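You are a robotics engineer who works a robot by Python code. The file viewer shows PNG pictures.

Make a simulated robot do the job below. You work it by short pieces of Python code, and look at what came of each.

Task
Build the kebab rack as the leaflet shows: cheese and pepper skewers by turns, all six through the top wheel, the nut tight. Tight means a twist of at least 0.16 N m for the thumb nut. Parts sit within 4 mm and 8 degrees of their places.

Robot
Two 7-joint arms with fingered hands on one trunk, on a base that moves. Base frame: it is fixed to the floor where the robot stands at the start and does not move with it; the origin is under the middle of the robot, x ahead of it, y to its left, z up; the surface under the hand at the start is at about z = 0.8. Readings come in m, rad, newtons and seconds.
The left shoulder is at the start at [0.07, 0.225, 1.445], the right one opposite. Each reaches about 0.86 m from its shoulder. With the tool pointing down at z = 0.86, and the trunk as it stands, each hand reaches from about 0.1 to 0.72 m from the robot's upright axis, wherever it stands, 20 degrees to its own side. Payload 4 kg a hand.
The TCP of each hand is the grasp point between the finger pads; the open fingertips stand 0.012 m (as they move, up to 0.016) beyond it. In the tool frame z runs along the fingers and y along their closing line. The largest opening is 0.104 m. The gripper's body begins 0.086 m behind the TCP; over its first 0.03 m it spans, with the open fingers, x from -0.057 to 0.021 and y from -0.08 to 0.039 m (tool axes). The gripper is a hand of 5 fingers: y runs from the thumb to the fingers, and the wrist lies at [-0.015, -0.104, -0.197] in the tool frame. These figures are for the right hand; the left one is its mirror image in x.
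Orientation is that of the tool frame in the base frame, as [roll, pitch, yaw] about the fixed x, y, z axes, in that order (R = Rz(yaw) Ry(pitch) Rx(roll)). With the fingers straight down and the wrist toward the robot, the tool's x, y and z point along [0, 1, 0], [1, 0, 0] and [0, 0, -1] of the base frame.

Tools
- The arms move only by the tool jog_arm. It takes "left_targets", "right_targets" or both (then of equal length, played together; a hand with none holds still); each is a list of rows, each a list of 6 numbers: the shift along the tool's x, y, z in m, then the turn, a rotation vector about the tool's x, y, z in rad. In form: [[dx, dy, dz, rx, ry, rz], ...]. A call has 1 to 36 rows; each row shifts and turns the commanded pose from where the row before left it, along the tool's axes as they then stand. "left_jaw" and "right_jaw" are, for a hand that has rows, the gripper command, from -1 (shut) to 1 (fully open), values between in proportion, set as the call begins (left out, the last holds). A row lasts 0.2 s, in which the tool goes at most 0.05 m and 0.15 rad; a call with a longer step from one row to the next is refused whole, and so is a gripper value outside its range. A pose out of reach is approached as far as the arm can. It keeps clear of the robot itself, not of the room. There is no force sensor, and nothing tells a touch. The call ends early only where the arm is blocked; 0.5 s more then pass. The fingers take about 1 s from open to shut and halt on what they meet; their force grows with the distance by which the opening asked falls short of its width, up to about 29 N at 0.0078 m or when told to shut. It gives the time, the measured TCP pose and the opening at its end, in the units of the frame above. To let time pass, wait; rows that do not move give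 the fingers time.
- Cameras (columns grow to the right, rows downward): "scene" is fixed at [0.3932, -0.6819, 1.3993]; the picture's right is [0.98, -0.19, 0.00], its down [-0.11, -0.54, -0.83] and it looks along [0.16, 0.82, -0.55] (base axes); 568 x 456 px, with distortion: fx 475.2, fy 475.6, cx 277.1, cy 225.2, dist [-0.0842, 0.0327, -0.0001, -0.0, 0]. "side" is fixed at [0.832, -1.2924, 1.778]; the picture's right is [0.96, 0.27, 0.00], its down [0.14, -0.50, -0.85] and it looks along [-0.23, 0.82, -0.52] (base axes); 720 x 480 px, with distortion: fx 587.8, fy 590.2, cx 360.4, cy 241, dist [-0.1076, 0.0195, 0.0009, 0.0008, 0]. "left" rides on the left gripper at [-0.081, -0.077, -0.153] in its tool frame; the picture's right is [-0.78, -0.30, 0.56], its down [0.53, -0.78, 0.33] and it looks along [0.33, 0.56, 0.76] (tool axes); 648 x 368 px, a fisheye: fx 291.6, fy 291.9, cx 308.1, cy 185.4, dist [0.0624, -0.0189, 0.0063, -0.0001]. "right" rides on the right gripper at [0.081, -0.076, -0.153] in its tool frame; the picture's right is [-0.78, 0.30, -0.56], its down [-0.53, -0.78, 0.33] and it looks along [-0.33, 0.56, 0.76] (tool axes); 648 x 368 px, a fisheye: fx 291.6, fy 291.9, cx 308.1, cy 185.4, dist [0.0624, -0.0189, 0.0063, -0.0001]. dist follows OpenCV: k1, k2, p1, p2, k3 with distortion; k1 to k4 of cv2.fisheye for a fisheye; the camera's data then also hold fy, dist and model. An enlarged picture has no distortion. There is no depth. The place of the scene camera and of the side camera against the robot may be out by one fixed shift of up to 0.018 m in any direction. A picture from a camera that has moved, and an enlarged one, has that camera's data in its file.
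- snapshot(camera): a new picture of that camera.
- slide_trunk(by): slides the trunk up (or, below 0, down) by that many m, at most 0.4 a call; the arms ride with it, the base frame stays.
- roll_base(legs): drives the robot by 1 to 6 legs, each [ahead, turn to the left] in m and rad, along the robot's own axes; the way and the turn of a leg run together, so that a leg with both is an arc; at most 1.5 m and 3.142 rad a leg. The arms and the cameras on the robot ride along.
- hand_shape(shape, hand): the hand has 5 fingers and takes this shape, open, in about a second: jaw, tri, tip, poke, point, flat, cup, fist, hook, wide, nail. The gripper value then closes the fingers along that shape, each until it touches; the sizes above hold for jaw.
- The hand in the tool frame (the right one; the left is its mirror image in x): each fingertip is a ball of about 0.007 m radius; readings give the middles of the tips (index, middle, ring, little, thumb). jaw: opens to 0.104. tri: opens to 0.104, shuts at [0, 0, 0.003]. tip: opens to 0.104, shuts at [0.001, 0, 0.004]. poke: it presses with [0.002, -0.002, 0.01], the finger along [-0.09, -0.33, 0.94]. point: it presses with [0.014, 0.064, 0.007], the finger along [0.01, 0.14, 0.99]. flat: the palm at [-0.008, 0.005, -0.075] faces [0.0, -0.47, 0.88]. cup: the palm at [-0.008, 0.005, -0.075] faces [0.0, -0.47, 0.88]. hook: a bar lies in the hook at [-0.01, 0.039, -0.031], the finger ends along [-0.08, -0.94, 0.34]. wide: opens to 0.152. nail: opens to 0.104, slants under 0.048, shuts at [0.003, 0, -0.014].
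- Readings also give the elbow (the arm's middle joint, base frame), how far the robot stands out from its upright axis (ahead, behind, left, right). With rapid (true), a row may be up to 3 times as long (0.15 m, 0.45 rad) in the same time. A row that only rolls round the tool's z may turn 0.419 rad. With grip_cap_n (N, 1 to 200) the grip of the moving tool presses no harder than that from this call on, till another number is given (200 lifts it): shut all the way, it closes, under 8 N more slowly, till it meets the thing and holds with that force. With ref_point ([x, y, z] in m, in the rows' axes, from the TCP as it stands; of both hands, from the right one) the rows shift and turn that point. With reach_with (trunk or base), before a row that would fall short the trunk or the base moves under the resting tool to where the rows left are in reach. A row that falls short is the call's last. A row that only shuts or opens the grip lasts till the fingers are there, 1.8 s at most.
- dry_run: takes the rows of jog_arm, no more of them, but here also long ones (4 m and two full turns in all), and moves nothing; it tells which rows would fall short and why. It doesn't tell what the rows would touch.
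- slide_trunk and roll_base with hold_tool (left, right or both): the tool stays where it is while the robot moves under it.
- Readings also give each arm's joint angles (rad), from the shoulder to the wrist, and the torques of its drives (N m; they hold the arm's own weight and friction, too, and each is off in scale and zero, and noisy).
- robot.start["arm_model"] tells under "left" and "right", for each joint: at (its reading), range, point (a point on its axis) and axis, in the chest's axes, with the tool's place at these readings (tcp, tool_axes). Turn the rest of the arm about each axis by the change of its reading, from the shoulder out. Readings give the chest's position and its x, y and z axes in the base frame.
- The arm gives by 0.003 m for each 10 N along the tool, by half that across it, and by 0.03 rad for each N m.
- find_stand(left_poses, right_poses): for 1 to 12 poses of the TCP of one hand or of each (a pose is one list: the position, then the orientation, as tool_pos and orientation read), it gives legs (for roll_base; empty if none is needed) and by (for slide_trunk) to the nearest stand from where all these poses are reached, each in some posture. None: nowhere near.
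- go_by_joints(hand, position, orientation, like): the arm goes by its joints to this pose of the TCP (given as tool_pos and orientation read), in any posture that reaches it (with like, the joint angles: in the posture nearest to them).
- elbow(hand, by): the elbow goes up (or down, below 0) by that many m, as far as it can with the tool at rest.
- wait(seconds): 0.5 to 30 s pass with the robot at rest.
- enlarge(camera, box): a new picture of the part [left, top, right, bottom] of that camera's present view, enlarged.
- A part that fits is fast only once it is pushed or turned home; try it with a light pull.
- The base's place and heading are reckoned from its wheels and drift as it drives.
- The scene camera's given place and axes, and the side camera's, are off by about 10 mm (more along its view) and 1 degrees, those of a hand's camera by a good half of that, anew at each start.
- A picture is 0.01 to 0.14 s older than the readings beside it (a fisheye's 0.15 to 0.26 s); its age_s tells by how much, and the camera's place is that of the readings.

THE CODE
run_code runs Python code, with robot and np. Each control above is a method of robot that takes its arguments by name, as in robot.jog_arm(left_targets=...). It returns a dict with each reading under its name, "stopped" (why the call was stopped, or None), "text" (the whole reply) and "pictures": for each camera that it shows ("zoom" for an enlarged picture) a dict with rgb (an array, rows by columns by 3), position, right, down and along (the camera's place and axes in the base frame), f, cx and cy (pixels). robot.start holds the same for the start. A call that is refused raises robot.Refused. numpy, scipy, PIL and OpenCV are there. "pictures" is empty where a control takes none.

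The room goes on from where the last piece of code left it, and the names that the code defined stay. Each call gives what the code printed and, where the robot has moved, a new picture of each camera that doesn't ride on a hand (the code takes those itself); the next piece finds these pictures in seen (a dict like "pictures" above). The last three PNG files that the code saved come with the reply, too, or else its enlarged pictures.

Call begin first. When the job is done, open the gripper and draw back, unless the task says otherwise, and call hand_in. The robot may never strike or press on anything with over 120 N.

Request:
begin()

```text
The code runs in /workdir/runs/start0.
time_s: 0.0
left_tool_pos: [0.5014, 0.3589, 1.126]
left_orientation: [-3.141, -0.001, 1.569]
left_width: 0.1035
left_shape: jaw
left_fingertips: [[-0.0062, 0.0579, 0.0032], [0.0101, 0.0588, 0.0039], [0.0281, 0.0602, -0.0006], [0.0429, 0.0569, -0.0197], [-0.0004, -0.0593, 0.0022]]
left_joint angles: [0.173, 0.386, 0.232, 2.002, 0.445, -1.583, -0.037]
left_joint torques: [9.4, 6.04, 2.59, 5.94, -0.04, 0.75, 0.01]
left_elbow: [0.1407, 0.3539, 1.1478]
right_tool_pos: [0.4807, -0.1287, 1.0781]
right_orientation: [3.14, -0.001, 1.57]
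right_width: 0.1034
right_shape: jaw
right_fingertips: [[0.0047, 0.0582, 0.0021], [-0.0106, 0.0597, 0.0049], [-0.028, 0.0591, 0.0008], [-0.0429, 0.0565, -0.0192], [-0.0003, -0.0584, 0.0022]]
right_joint angles: [0.208, 0.283, -0.494, 2.075, 0.021, -1.56, 0.564]
right_joint torques: [12.5, -0.2, 2.08, 7.28, -0.47, 0.75, -0.01]
right_elbow: [0.153, -0.3067, 1.1374]
trunk travel left (down, up): [-0.94, 0.0]
robot x, y, heading: [0.0014, 0.0029, 0.001]
stands out: [0.578, 0.27, 0.423, 0.378]
chest position: [0.0007, -0.0002, 1.4462]
chest axes: [[1.0, 0.0, -0.0001], [0.0, 1.0, -0.0001], [0.0001, 0.0001, 1.0]]
at 0 s; pictures: scene, side
```

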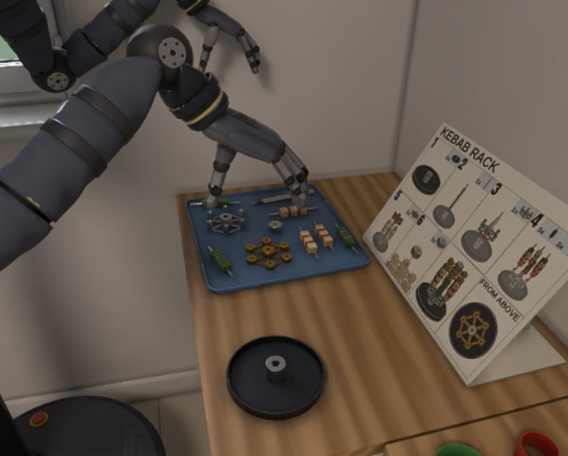

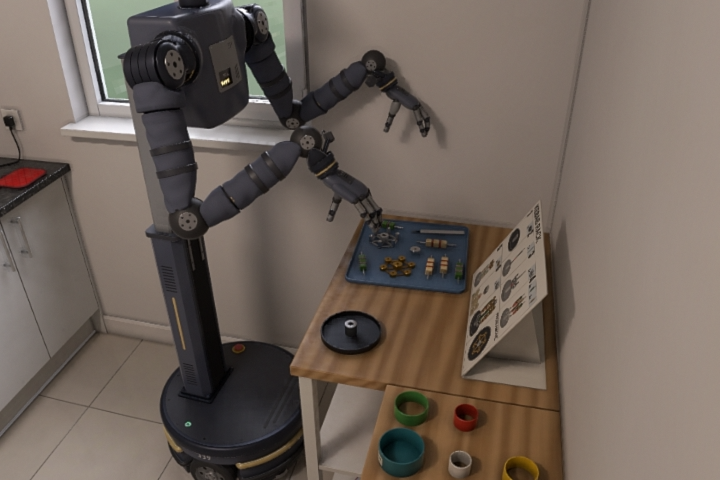

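```python
from PIL import Image
import numpy as np, cv2
def save(p,name,scale=1):
    im=Image.fromarray(np.asarray(p['rgb']).astype('uint8'))
    if scale!=1: im=im.resize((int(im.width*scale),int(im.height*scale)),Image.LANCZOS)
    im.save(name)
r=robot.enlarge(camera='scene',box=[355,115,568,390]); save(r['pictures']['zoom'],'a.png')
print({k:v for k,v in r['pictures']['zoom'].items() if k!='rgb'}, r['pictures']['zoom']['rgb'].shape)
r=robot.enlarge(camera='scene',box=[180,175,380,300]); save(r['pictures']['zoom'],'b.png')
r=robot.snapshot(camera='right'); save(r['pictures']['right'],'c.png',2)
print(r['text'])
print({k:v for k,v in r['pictures']['right'].items() if k!='rgb'})
print(robot.start.keys())
print(robot.start['arm_model'])
```

```text
{'position': array([ 0.3932, -0.6819,  1.3993]), 'right': array([ 0.9809, -0.1947,  0.    ]), 'down': array([-0.1077, -0.5425, -0.8331]), 'along': array([ 0.1622,  0.8172, -0.5531]), 'f': 757.1, 'cx': 82.0, 'cy': 181.0, 'age_s': 0.033} (453, 568, 3)
taken
{'position': array([ 0.4047, -0.047 ,  1.2308]), 'right': array([ 0.296, -0.776,  0.557]), 'down': array([-0.7763, -0.5352, -0.3331]), 'along': array([ 0.5567, -0.3338, -0.7608]), 'f': 291.6, 'cx': 308.1, 'cy': 185.4, 'fy': 291.9, 'dist': array([ 0.0624, -0.0189,  0.0063, -0.0001]), 'model': 'fisheye', 'age_s': 0.194}
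dict_keys(['stopped', 'text', 'time_s', 'left_tool_pos', 'left_orientation', 'left_width', 'left_shape', 'left_fingertips', 'left_joint angles', 'left_joint torques', 'left_elbow', 'right_tool_pos', 'right_orientation', 'right_width', 'right_shape', 'right_fingertips', 'right_joint angles', 'right_joint torques', 'right_elbow', 'trunk travel left (down, up)', 'robot x, y, heading', 'stands out', 'chest position', 'chest axes', 'pictures', 'arm_model'])
{'left': {'at': [0.17296, 0.38502, 0.23265, 2.00207, 0.44488, -1.58301, -0.03718], 'range': [[-1.15192, 2.96706], [-0.40143, 2.56563], [-2.56563, 2.56563], [0.03491, 2.51327], [-2.86234, 2.86234], [-2.00713, 2.00713], [-3.00197, 3.00197]], 'point': [[0.0698, 0.1549, 0.0001], [0.0698, 0.2249, 0.0001], [0.0856, 0.2621, -0.0903], [0.1413, 0.3531, -0.2961], [0.2305, 0.3654, -0.2499], [0.3972, 0.3732, -0.1211], [0.4303, 0.3732, -0.165]], 'axis': [[0.0, -1.0, -0.0001], [0.9851, 0.0, 0.1722], [-0.1596, -0.3757, 0.9129], [0.29, -0.9018, -0.3204], [-0.7906, -0.037, -0.6113], [0.0296, -0.9993, 0.0222], [-0.602, -0.0001, 0.7985]], 'slides': [False, False, False, False, False, False, False], 'tcp': [0.5017, 0.3583, -0.3183], 'tool_axes': [[0.0001, 1.0, 0.0002], [1.0, -0.0001, 0.0002], [0.0002, 0.0002, -1.0]]}, 'right': {'at': [0.20857, 0.28222, -0.49445, 2.07485, 0.02112, -1.5598, 0.56287], 'range': [[-1.15192, 2.96706], [-0.40143, 2.56563], [-2.56563, 2.56563], [0.03491, 2.51327], [-2.86234, 2.86234], [-2.00713, 2.00713], [-3.00197, 3.00197]], 'point': [[0.0698, -0.1551, 0.0001], [0.0698, -0.2251, 0.0001], [0.0895, -0.2527, -0.093], [0.1532, -0.3079, -0.309], [0.2329, -0.2554, -0.2753], [0.3767, -0.1429, -0.1698], [0.4098, -0.1429, -0.2137]], 'axis': [[0.0, -1.0, -0.0001], [-0.9783, 0.0, -0.2071], [0.1989, -0.2784, -0.9396], [0.4135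, -0.8454, 0.3381], [0.6819, 0.5336, 0.5003], [0.4262, -0.8457, 0.3212], [0.6019, 0.0, -0.7986]], 'slides': [False, False, False, False, False, False, False], 'tcp': [0.4811, -0.1279, -0.3671], 'tool_axes': [[0.0, 1.0, 0.0], [1.0, 0.0, 0.0001], [0.0001, 0.0, -1.0]]}}
at 0 s; pictures: a.png, b.png, c.png
```

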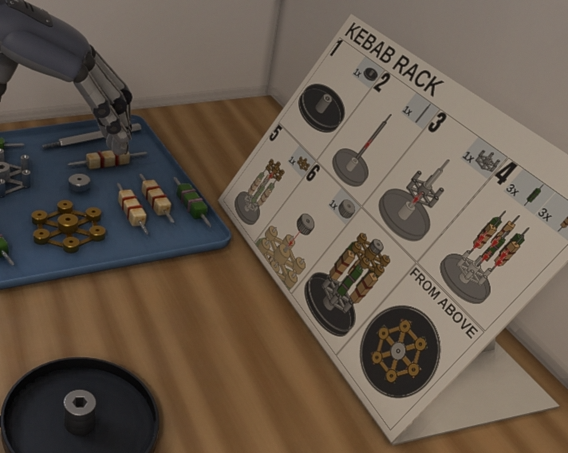

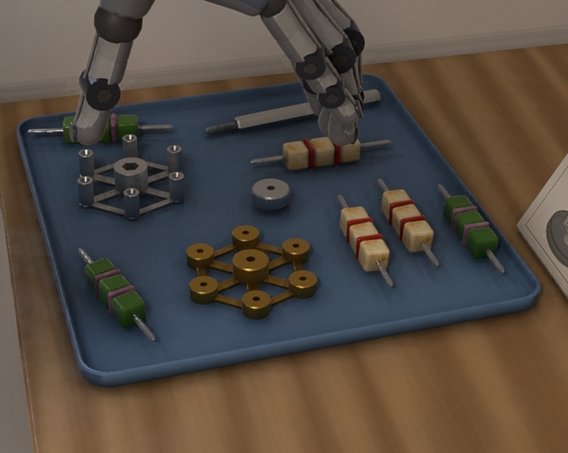

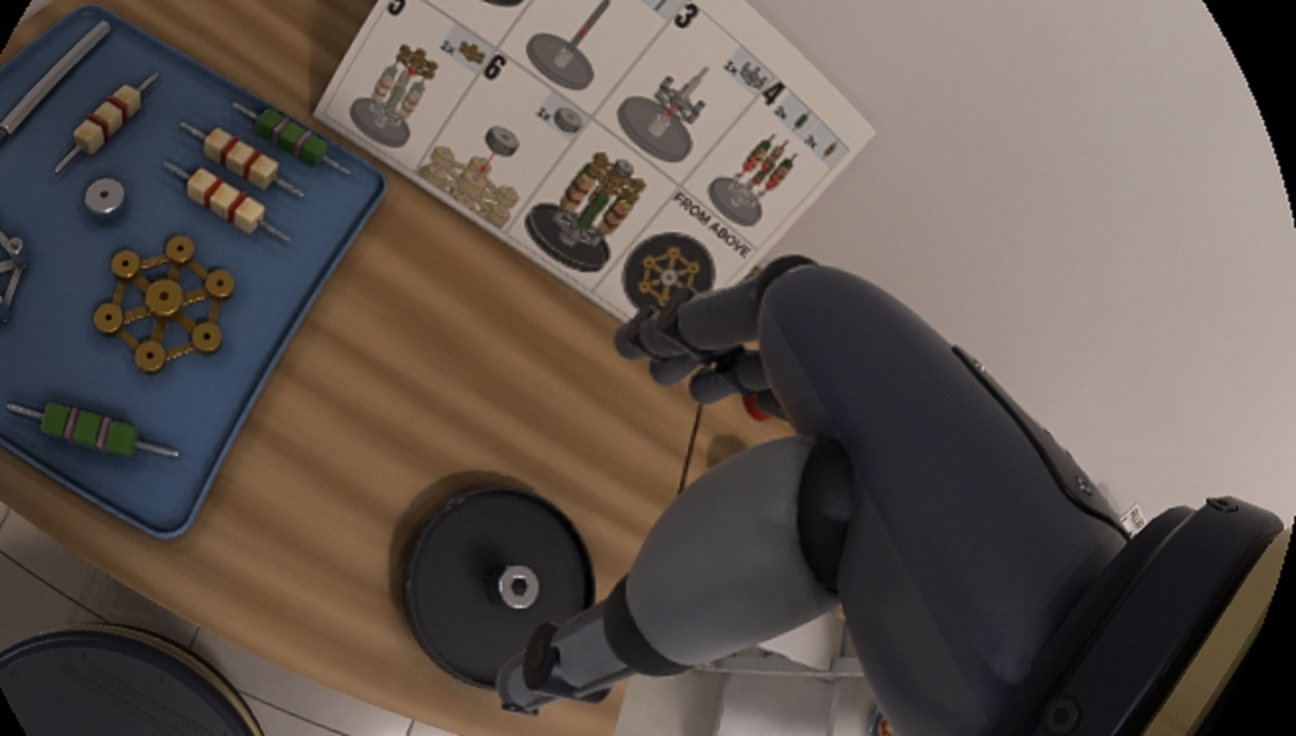

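```python
def zoom(cam,box,name,scale=1.6):
    r=robot.enlarge(camera=cam,box=box); p=r['pictures']['zoom']; save(p,name,scale); return p
zoom('scene',[400,130,500,250],'a.png',2)
zoom('scene',[455,190,568,310],'b.png',2)
zoom('scene',[360,195,475,330],'c.png',2)
```

```text
at 0 s; pictures: a.png, b.png, c.png
```

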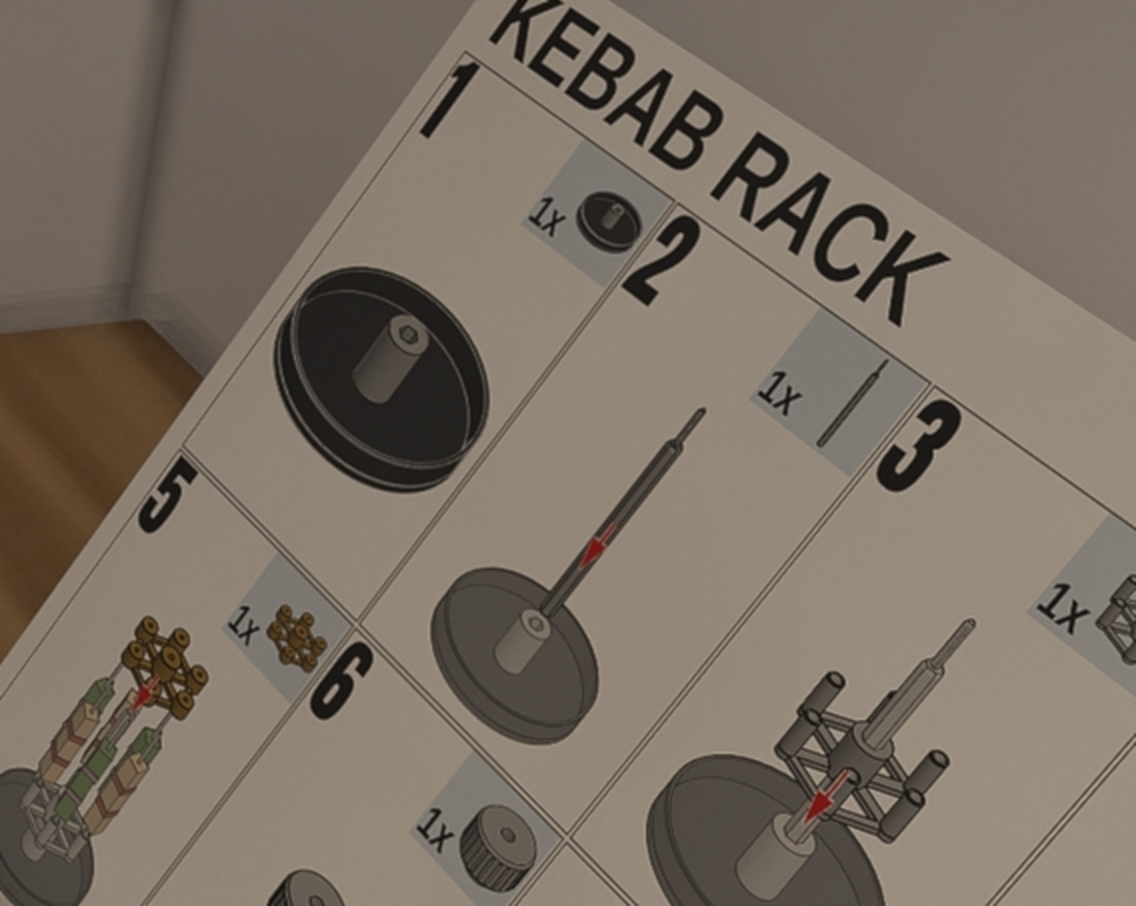

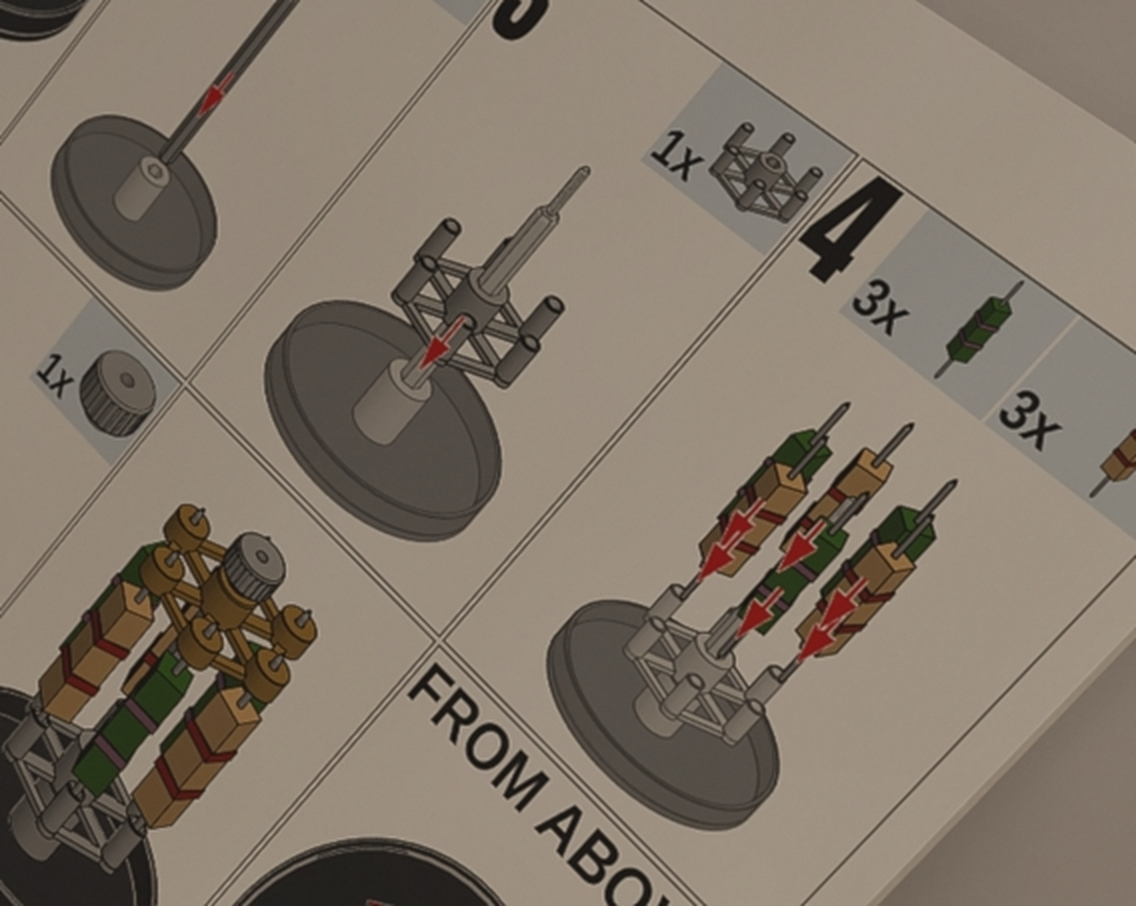

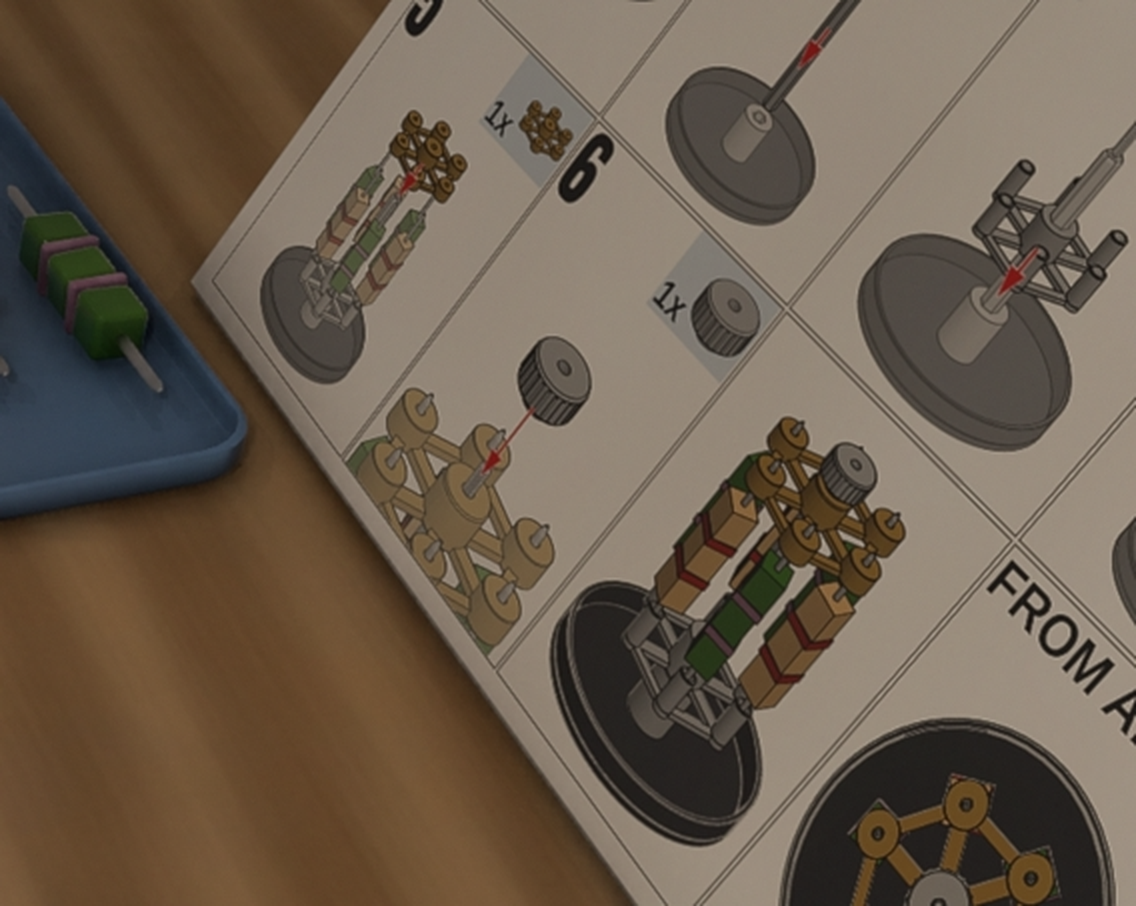

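```python
zoom('scene',[185,190,275,262],'a.png',2)
zoom('scene',[245,180,365,276],'b.png',2)
zoom('scene',[220,330,335,422],'c.png',2)
```

```text
at 0 s; pictures: a.png, b.png, c.png
```

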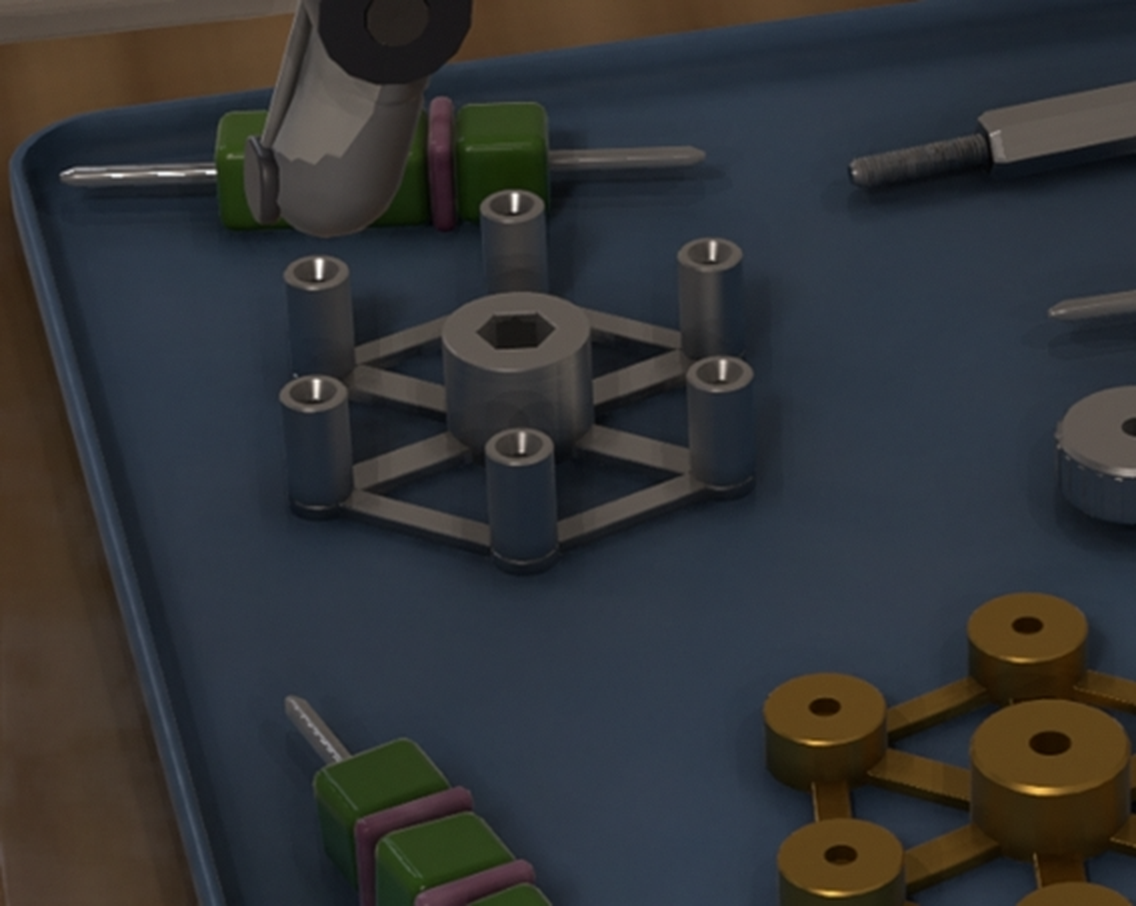

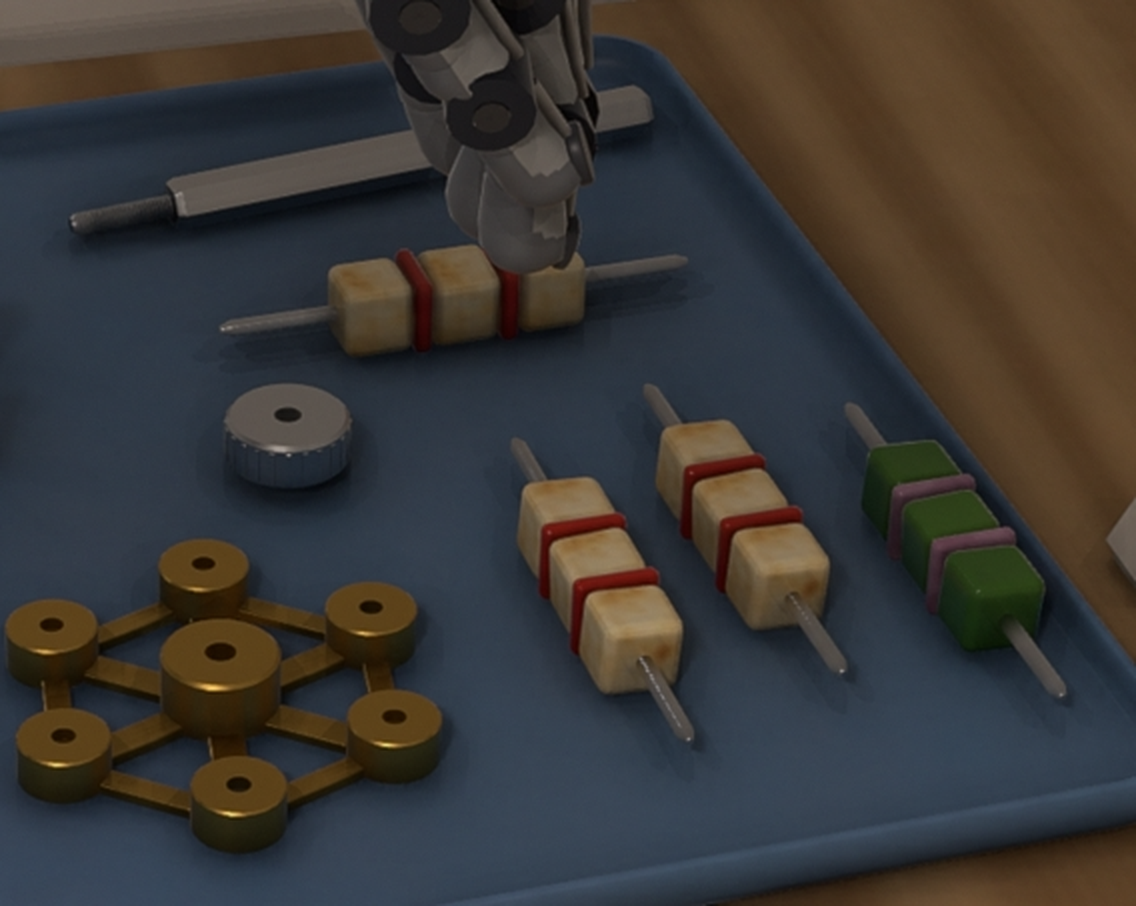

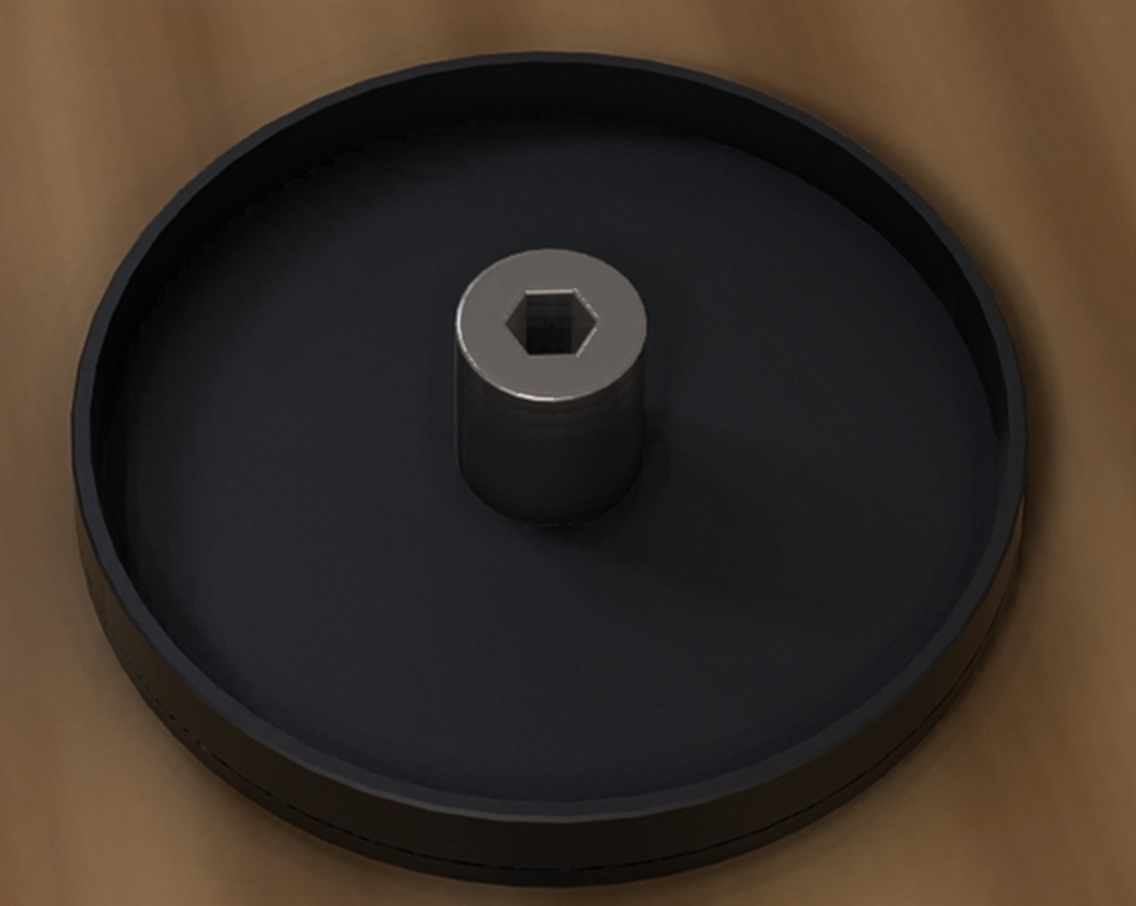

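```python
zoom('scene',[420,270,530,385],'a.png',2)
zoom('side',[310,205,490,365],'b.png',2)
r=robot.snapshot(camera='left'); save(r['pictures']['left'],'c.png',2)
```

```text
at 0 s; pictures: a.png, b.png, c.png
```

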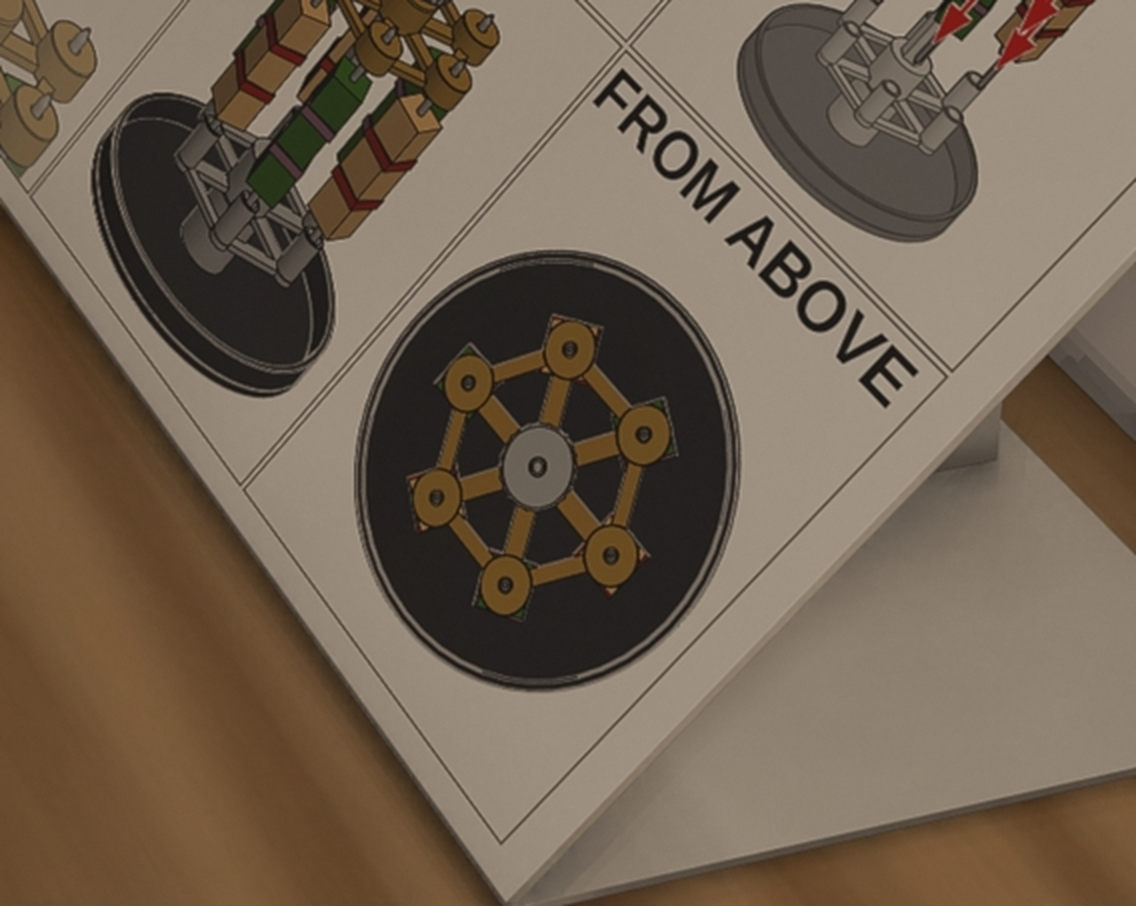

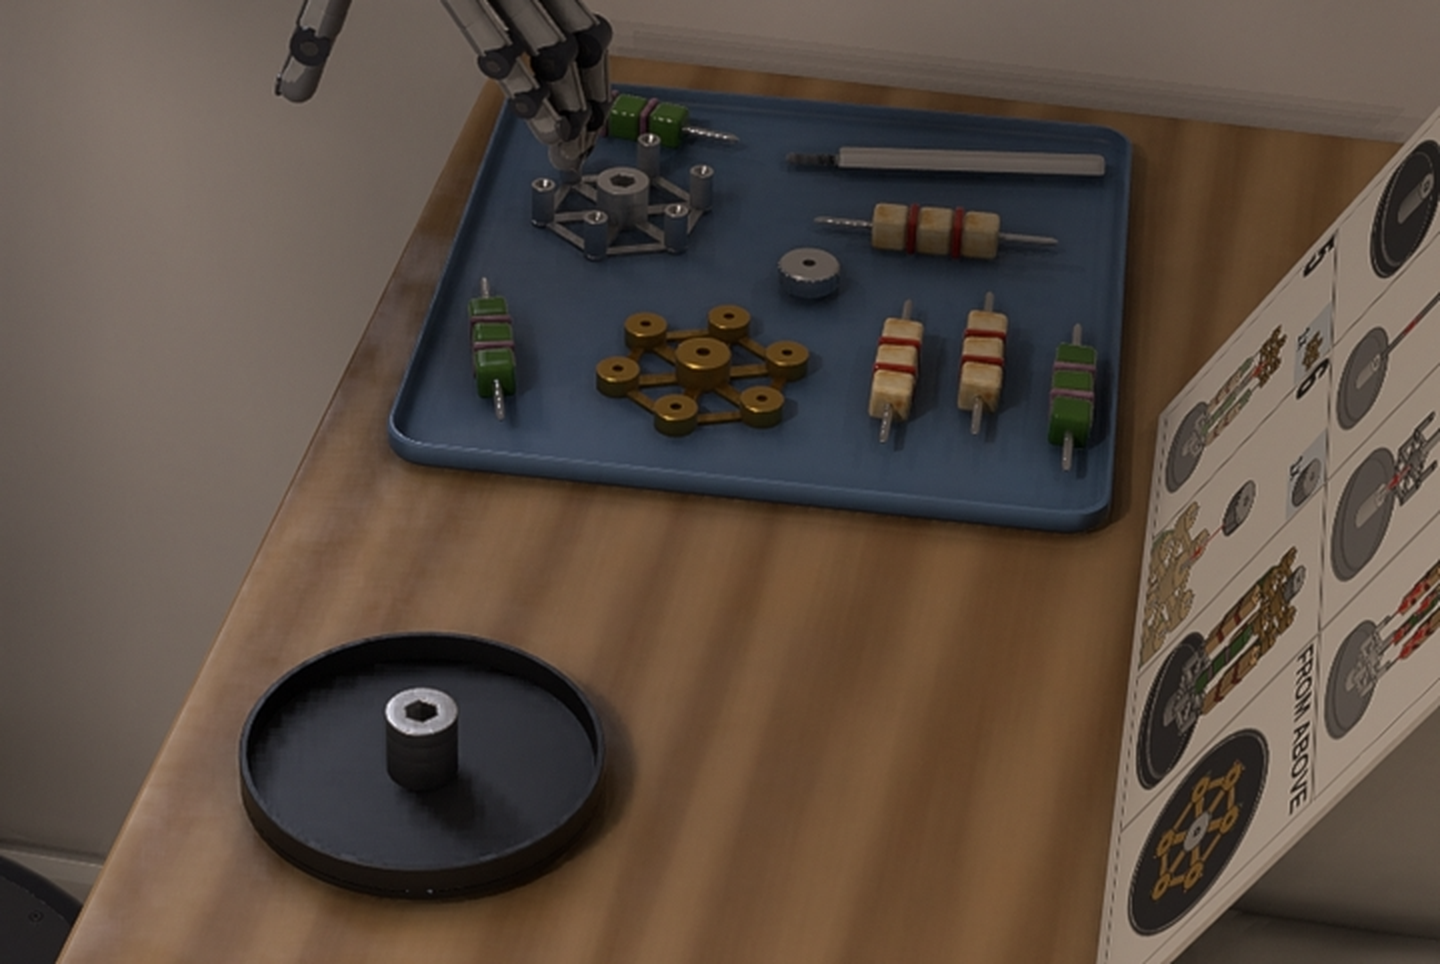

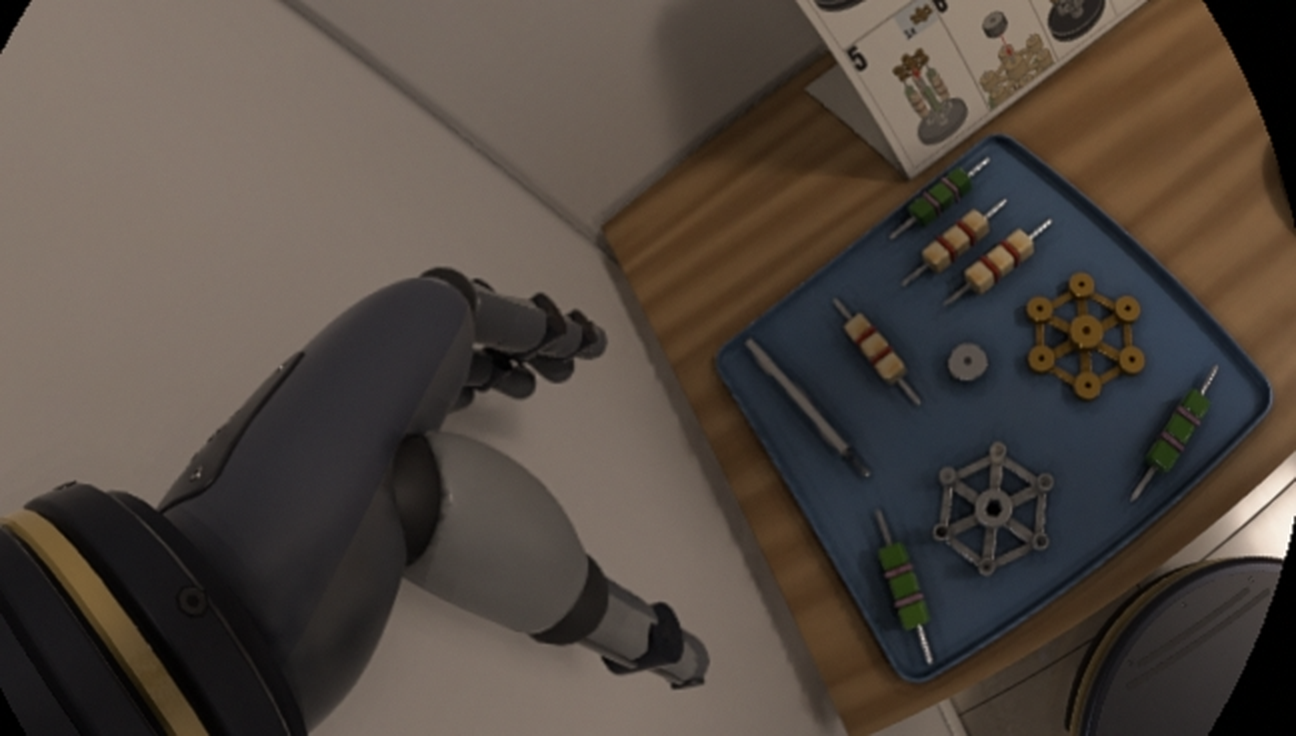

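```python
import time
from scipy.spatial.transform import Rotation as Rot
from scipy.optimize import least_squares
from PIL import ImageDraw
np.set_printoptions(precision=4,suppress=True,linewidth=150)
def camR(p): 
    M=np.array([p['right'],p['down'],p['along']],float).T
    U,_,Vt=np.linalg.svd(M); return U@Vt
def ray_c(p,u,v):
    f=p['f']; fy=p.get('fy',f)
    K=np.array([[f,0,p['cx']],[0,fy,p['cy']],[0,0,1.]])
    pt=np.array([[[u,v]]],float)
    if p.get('model')=='fisheye': q=cv2.fisheye.undistortPoints(pt,K,np.array(p['dist'],float))[0,0]
    elif 'dist' in p: q=cv2.undistortPoints(pt,K,np.array(p['dist'],float))[0,0]
    else: q=np.array([(u-p['cx'])/f,(v-p['cy'])/fy])
    d=np.array([q[0],q[1],1.]); return d/np.linalg.norm(d)
def ray0(p,u,v): return np.array(p['position'],float), camR(p)@ray_c(p,u,v)
def tri(rays):
    A=np.zeros((3,3)); b=np.zeros(3)
    for o,d in rays:
        P=np.eye(3)-np.outer(d,d); A+=P; b+=P@o
    X=np.linalg.solve(A,b)
    return X,[np.linalg.norm(np.cross(X-o,d)) for o,d in rays]
S0={c:robot.snapshot(camera=c)['pictures'][c] for c in ['scene','side','left','right']}
for c in S0: print(c,{k:v for k,v in S0[c].items() if k!='rgb'})
Z=robot.enlarge(camera='side',box=[310,205,490,365])['pictures']['zoom']; print({k:v for k,v in Z.items() if k!='rgb'},Z['rgb'].shape)
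ZS=robot.enlarge(camera='scene',box=[245,180,365,276])['pictures']['zoom']; print({k:v for k,v in ZS.items() if k!='rgb'},ZS['rgb'].shape)
def T(obs): 
    return tri([ray0(p,u/2,v/2) for p,u,v in obs])
L,R=S0['left'],S0['right']
print('gold hub',T([(Z,703,352),(ZS,220,652),(L,1086,329),(R,163,296)]))
print('nut',T([(Z,809,263),(ZS,288,414),(L,968,362),(R,104,196)]))
print('post tip',T([(Z,787,159),(ZS,72,223),(L,868,473)]))
print('post end',T([(Z,1104,165),(ZS,650,104),(L,749,343),(R,106,25)]))
print('ch1a',T([(Z,815,220),(ZS,220,328),(L,919,404),(R,56,173)]))
print('ch1b',T([(Z,1058,242),(ZS,688,261),(L,836,299),(R,157,74)]))
print('ch2a',T([(Z,884,440),(ZS,690,741),(L,1052,221),(R,290,239)]))
print('ch2b',T([(Z,908,300),(ZS,515,440),(L,944,305),(R,165,164)]))
print('socket',T([(Z,421,711),(R,519,587)]))
print('lw',T([(Z,622,181),(L,994,508)]))
print('corner',T([(L,603,233)]+[(S0['scene'],2*396,2*172)]))
```

```text
scene {'position': array([ 0.3932, -0.6819,  1.3993]), 'right': array([ 0.9809, -0.1947,  0.    ]), 'down': array([-0.1077, -0.5425, -0.8331]), 'along': array([ 0.1622,  0.8172, -0.5531]), 'f': 475.2, 'cx': 277.1, 'cy': 225.2, 'fy': 475.6, 'dist': array([-0.0842,  0.0327, -0.0001, -0.    ,  0.    ]), 'model': 'radial', 'age_s': 0.033}
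side {'position': array([ 0.832 , -1.2924,  1.778 ]), 'right': array([0.9619, 0.2734, 0.    ]), 'down': array([ 0.1434, -0.5045, -0.8514]), 'along': array([-0.2328,  0.819 , -0.5245]), 'f': 587.8, 'cx': 360.4, 'cy': 241.0, 'fy': 590.2, 'dist': array([-0.1076,  0.0195,  0.0009,  0.0008,  0.    ]), 'model': 'radial', 'age_s': 0.04}
left {'position': array([0.4258, 0.2778, 1.2801]), 'right': array([-0.2948, -0.7768, -0.5565]), 'down': array([-0.7769,  0.5339, -0.3337]), 'along': array([ 0.5563,  0.334 , -0.7609]), 'f': 291.6, 'cx': 308.1, 'cy': 185.4, 'fy': 291.9, 'dist': array([ 0.0624, -0.0189,  0.0063, -0.0001]), 'model': 'fisheye', 'age_s': 0.177}
right {'position': array([ 0.4047, -0.047 ,  1.2308]), 'right': array([ 0.296, -0.776,  0.557]), 'down': array([-0.7763, -0.5352, -0.3331]), 'along': array([ 0.5567, -0.3338, -0.7608]), 'f': 291.6, 'cx': 308.1, 'cy': 185.4, 'fy': 291.9, 'dist': array([ 0.0624, -0.0189,  0.0063, -0.0001]), 'model': 'fisheye', 'age_s': 0.194}
{'position': array([ 0.832 , -1.2924,  1.778 ]), 'right': array([0.9619, 0.2734, 0.    ]), 'down': array([ 0.1434, -0.5045, -0.8514]), 'along': array([-0.2328,  0.819 , -0.5245]), 'f': 1763.8, 'cx': 239.8, 'cy': 108.1, 'age_s': 0.04} (482, 720, 3)
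{'position': array([ 0.3932, -0.6819,  1.3993]), 'right': array([ 0.9809, -0.1947,  0.    ]), 'down': array([-0.1077, -0.5425, -0.8331]), 'along': array([ 0.1622,  0.8172, -0.5531]), 'f': 2236.3, 'cx': 151.9, 'cy': 213.1, 'age_s': 0.033} (453, 568, 3)
gold hub (array([0.5398, 0.109 , 0.8166]), [np.float64(0.007642271734202264), np.float64(0.012674443677853666), np.float64(0.007673060851353628), np.float64(0.005896202038764327)])
nut (array([0.5733, 0.202 , 0.8163]), [np.float64(0.008281755262897508), np.float64(0.013266960046429455), np.float64(0.006675257064214789), np.float64(0.005844156823121857)])
post tip (array([0.5404, 0.313 , 0.8064]), [np.float64(0.008951775992419623), np.float64(0.014036427410353087), np.float64(0.006719128638486646)])
post end (array([0.7044, 0.3515, 0.8081]), [np.float64(0.00868635199535122), np.float64(0.016488152583543556), np.float64(0.006557010387494205), np.float64(0.007123318133320826)])
ch1a (array([0.5667, 0.2527, 0.8106]), [np.float64(0.008199480197387003), np.float64(0.014148399101914606), np.float64(0.007548312898584007), np.float64(0.006350661204220343)])
ch1b (array([0.6909, 0.2628, 0.8116]), [np.float64(0.009109969288585883), np.float64(0.015835860525635757), np.float64(0.006743181964030546), np.float64(0.007060375282539756)])
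ch2a (array([0.6363, 0.0654, 0.8109]), [np.float64(0.009103701593659745), np.float64(0.013345593152888262), np.float64(0.005434106809162476), np.float64(0.0039348489749763274)])
ch2b (array([0.6271, 0.1886, 0.8113]), [np.float64(0.008170562209514717), np.float64(0.014253076447216934), np.float64(0.006814715701000366), np.float64(0.004859990093032739)])
socket (array([ 0.492 , -0.2073,  0.8363]), [np.float64(0.0061342951073017436), np.float64(0.006134295107301836)])
lw (array([0.4715, 0.2418, 0.8296]), [np.float64(0.0014546479219242595), np.float64(0.0014546479219242887)])
corner (array([0.9689, 0.4409, 0.7843]), [np.float64(0.008675906405156955), np.float64(0.008675906405157084)])
at 0 s; pictures: 018_zoom.png, 019_zoom.png
```

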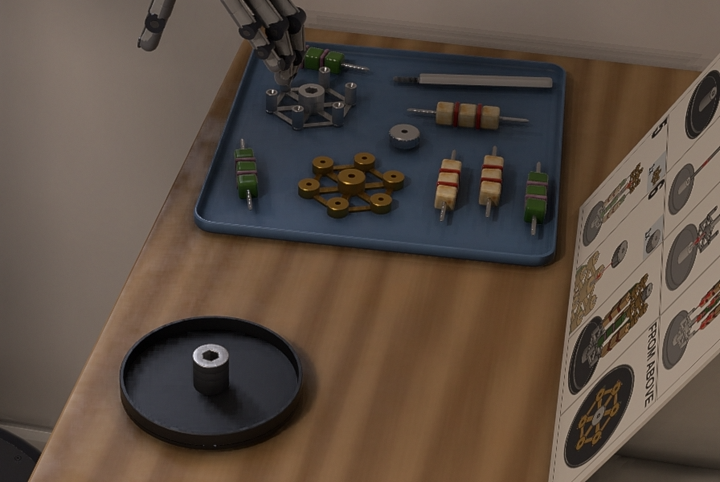

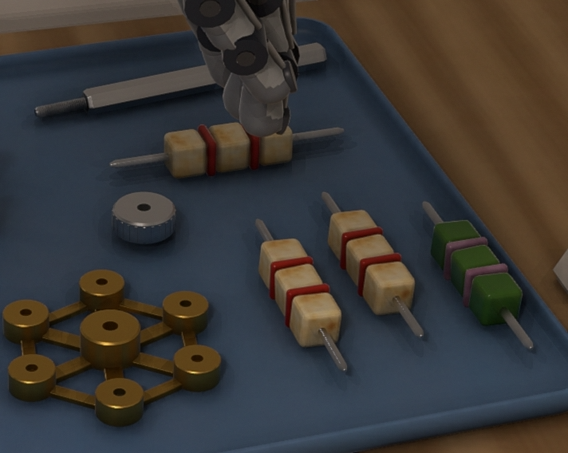

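```python
import pickle, os
def rpyR(o): return Rot.from_euler('xyz',o).as_matrix()
def Rrpy(R): return Rot.from_matrix(R).as_euler('xyz')
def rv(v): return Rot.from_rotvec(np.array(v,float)).as_matrix()
def Rz(d): return rv([0,0,np.radians(d)])
def Rx(d): return rv([np.radians(d),0,0])
def Ry(d): return rv([0,np.radians(d),0])
def logR(R): return Rot.from_matrix(R).as_rotvec()
DOWN=np.array([[0,1,0],[1,0,0],[0,0,-1.]]).T
ST={'last':robot.start}
def meas(h,r=None):
    r=r or ST['last']; return np.array(r[h+'_tool_pos'],float), rpyR(r[h+'_orientation'])
CMD={h:(meas(h)[0],DOWN.copy()) for h in ['left','right']}
def rows_to(p0,R0,p1,R1,step=0.03,ang=0.12,nmin=1,ease=False):
    w=logR(R0.T@R1); n=max(nmin,int(np.ceil(np.linalg.norm(p1-p0)/step-1e-9)),int(np.ceil(np.linalg.norm(w)/ang-1e-9)))
    rows=[];p,R=p0,R0
    for i in range(1,n+1):
        s=i/n; pn=p0+(p1-p0)*s; Rn=R0@rv(w*s)
        rows.append(list(R.T@(pn-p))+list(logR(R.T@Rn))); p,R=pn,Rn
    return [[float(x) for x in r] for r in rows]
def apply_rows(p,R,rows):
    for r in rows:
        p=p+R@np.array(r[:3]); R=R@rv(r[3:])
    return p,R
def status(h,r=None):
    r=r or ST['last']; p,R=meas(h,r); pc,Rc=CMD[h]
    return f"{h} t={r['time_s']:.1f} p={p} err_mm={np.round((p-pc)*1000,1)} rot_deg={np.round(np.degrees(logR(R@Rc.T)),2)} w={r[h+'_width']:.4f} q={np.round(r[h+'_joint angles'],2)}"
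class Stop(Exception): pass
def jog(h,rows,jaw=None,verbose=False,**kw):
    for i in range(0,len(rows),36):
        a={h+'_targets':rows[i:i+36]}
        if jaw is not None and i==0: a[h+'_jaw']=float(jaw)
        r=robot.jog_arm(**a,**kw); ST['last']=r
        CMD[h]=apply_rows(*CMD[h],rows[i:i+36])
        if r['stopped']:
            print('STOPPED',r['stopped']); print(status(h)); CMD[h]=meas(h); raise Stop(r['stopped'])
    if verbose: print(status(h))
    return r
def move(h,p=None,R=None,step=0.03,ang=0.12,jaw=None,nmin=1,verbose=True,**kw):
    p0,R0=CMD[h]; p1=p0 if p is None else np.array(p,float); R1=R0 if R is None else R
    return jog(h,rows_to(p0,R0,p1,R1,step,ang,nmin),jaw,verbose,**kw)
def rel(h,d,**kw): return move(h,CMD[h][0]+np.array(d,float),**kw)
def dry(h,poses):
    p,R=CMD[h]; rows=[]
    for p1,R1 in poses:
        p1=np.array(p1,float); rows+=rows_to(p,R,p1,R1,0.5,1.0); p,R=p1,R1
    return robot.dry_run(**{h+'_targets':rows})
r=dry('right',[([0.5,0.0,1.02],DOWN)]); print(r['text'])
r=move('right',[0.5,0.0,1.02],DOWN); print(r['text']); print(r['pictures'].keys())
P=robot.snapshot(camera='right')['pictures']['right']; save(P,'a.png',1.5)
Z=robot.enlarge(camera='right',box=[100,100,300,260])['pictures']['zoom']; save(Z,'b.png',1.5)
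print({k:v for k,v in P.items() if k!='rgb'});print({k:v for k,v in Z.items() if k!='rgb'},Z['rgb'].shape)
```

```text
every row is in reach
right fingertips at the last pose, as now bent (base frame): [[0.559, 0.007, 1.017], [0.56, -0.01, 1.016], [0.56, -0.027, 1.02], [0.558, -0.042, 1.039], [0.442, 0.001, 1.018]]
right t=1.6 p=[ 0.5034 -0.001   1.0208] err_mm=[ 3.4 -1.   0.8] rot_deg=[-0.   -0.09 -0.05] w=0.1039 q=[ 0.38  0.12 -0.84  1.71 -0.12 -1.45  0.86]
time_s: 1.6
left_tool_pos: [0.5015, 0.3589, 1.126]
left_orientation: [-3.141, -0.001, 1.569]
left_width: 0.1035
left_shape: jaw
left_fingertips: [[-0.0062, 0.0579, 0.0032], [0.0101, 0.0588, 0.0039], [0.0281, 0.0602, -0.0006], [0.0429, 0.0569, -0.0197], [-0.0004, -0.0593, 0.0022]]
left_joint angles: [0.175, 0.386, 0.232, 2.002, 0.445, -1.583, -0.037]
left_joint torques: [9.76, 6.37, 2.72, 5.86, 0.01, 0.75, 0.02]
left_elbow: [0.1408, 0.3543, 1.1454]
right_tool_pos: [0.5034, -0.001, 1.0208]
right_orientation: [3.14, 0.0, 1.57]
right_width: 0.1039
right_shape: jaw
right_fingertips: [[0.0047, 0.0582, 0.0021], [-0.0106, 0.0597, 0.0049], [-0.028, 0.0591, 0.0008], [-0.0429, 0.0565, -0.0192], [-0.0003, -0.0584, 0.0022]]
right_joint angles: [0.384, 0.115, -0.845, 1.709, -0.12, -1.45, 0.859]
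right_joint torques: [14.47, -4.48, 2.4, 7.58, -0.59, 0.69, -0.06]
right_elbow: [0.2061, -0.2448, 1.1458]
right joints allow a turn about the tool's z of: [0.524, -3.84]
trunk travel left (down, up): [-0.94, 0.0]
robot x, y, heading: [0.0014, 0.0029, 0.001]
stands out: [0.579, 0.27, 0.423, 0.315]
chest position: [0.0006, -0.0004, 1.4458]
chest axes: [[1.0, 0.0, 0.0], [0.0, 1.0, 0.0001], [0.0, -0.0001, 1.0]]
dict_keys([])
{'position': array([0.4263, 0.0807, 1.1712]), 'right': array([ 0.2971, -0.7755,  0.5571]), 'down': array([-0.7761, -0.536 , -0.3322]), 'along': array([ 0.5562, -0.3337, -0.7611]), 'f': 291.6, 'cx': 308.1, 'cy': 185.4, 'fy': 291.9, 'dist': array([ 0.0624, -0.0189,  0.0063, -0.0001]), 'model': 'fisheye', 'age_s': 0.195}
{'position': array([0.4263, 0.0807, 1.1712]), 'right': array([ 0.2971, -0.7755,  0.5571]), 'down': array([-0.7761, -0.536 , -0.3322]), 'along': array([ 0.5562, -0.3337, -0.7611]), 'f': 779.0, 'cx': 669.4, 'cy': 342.1, 'age_s': 0.195} (648, 648, 3)
at 2 s; pictures: scene, side, a.png, b.png
```

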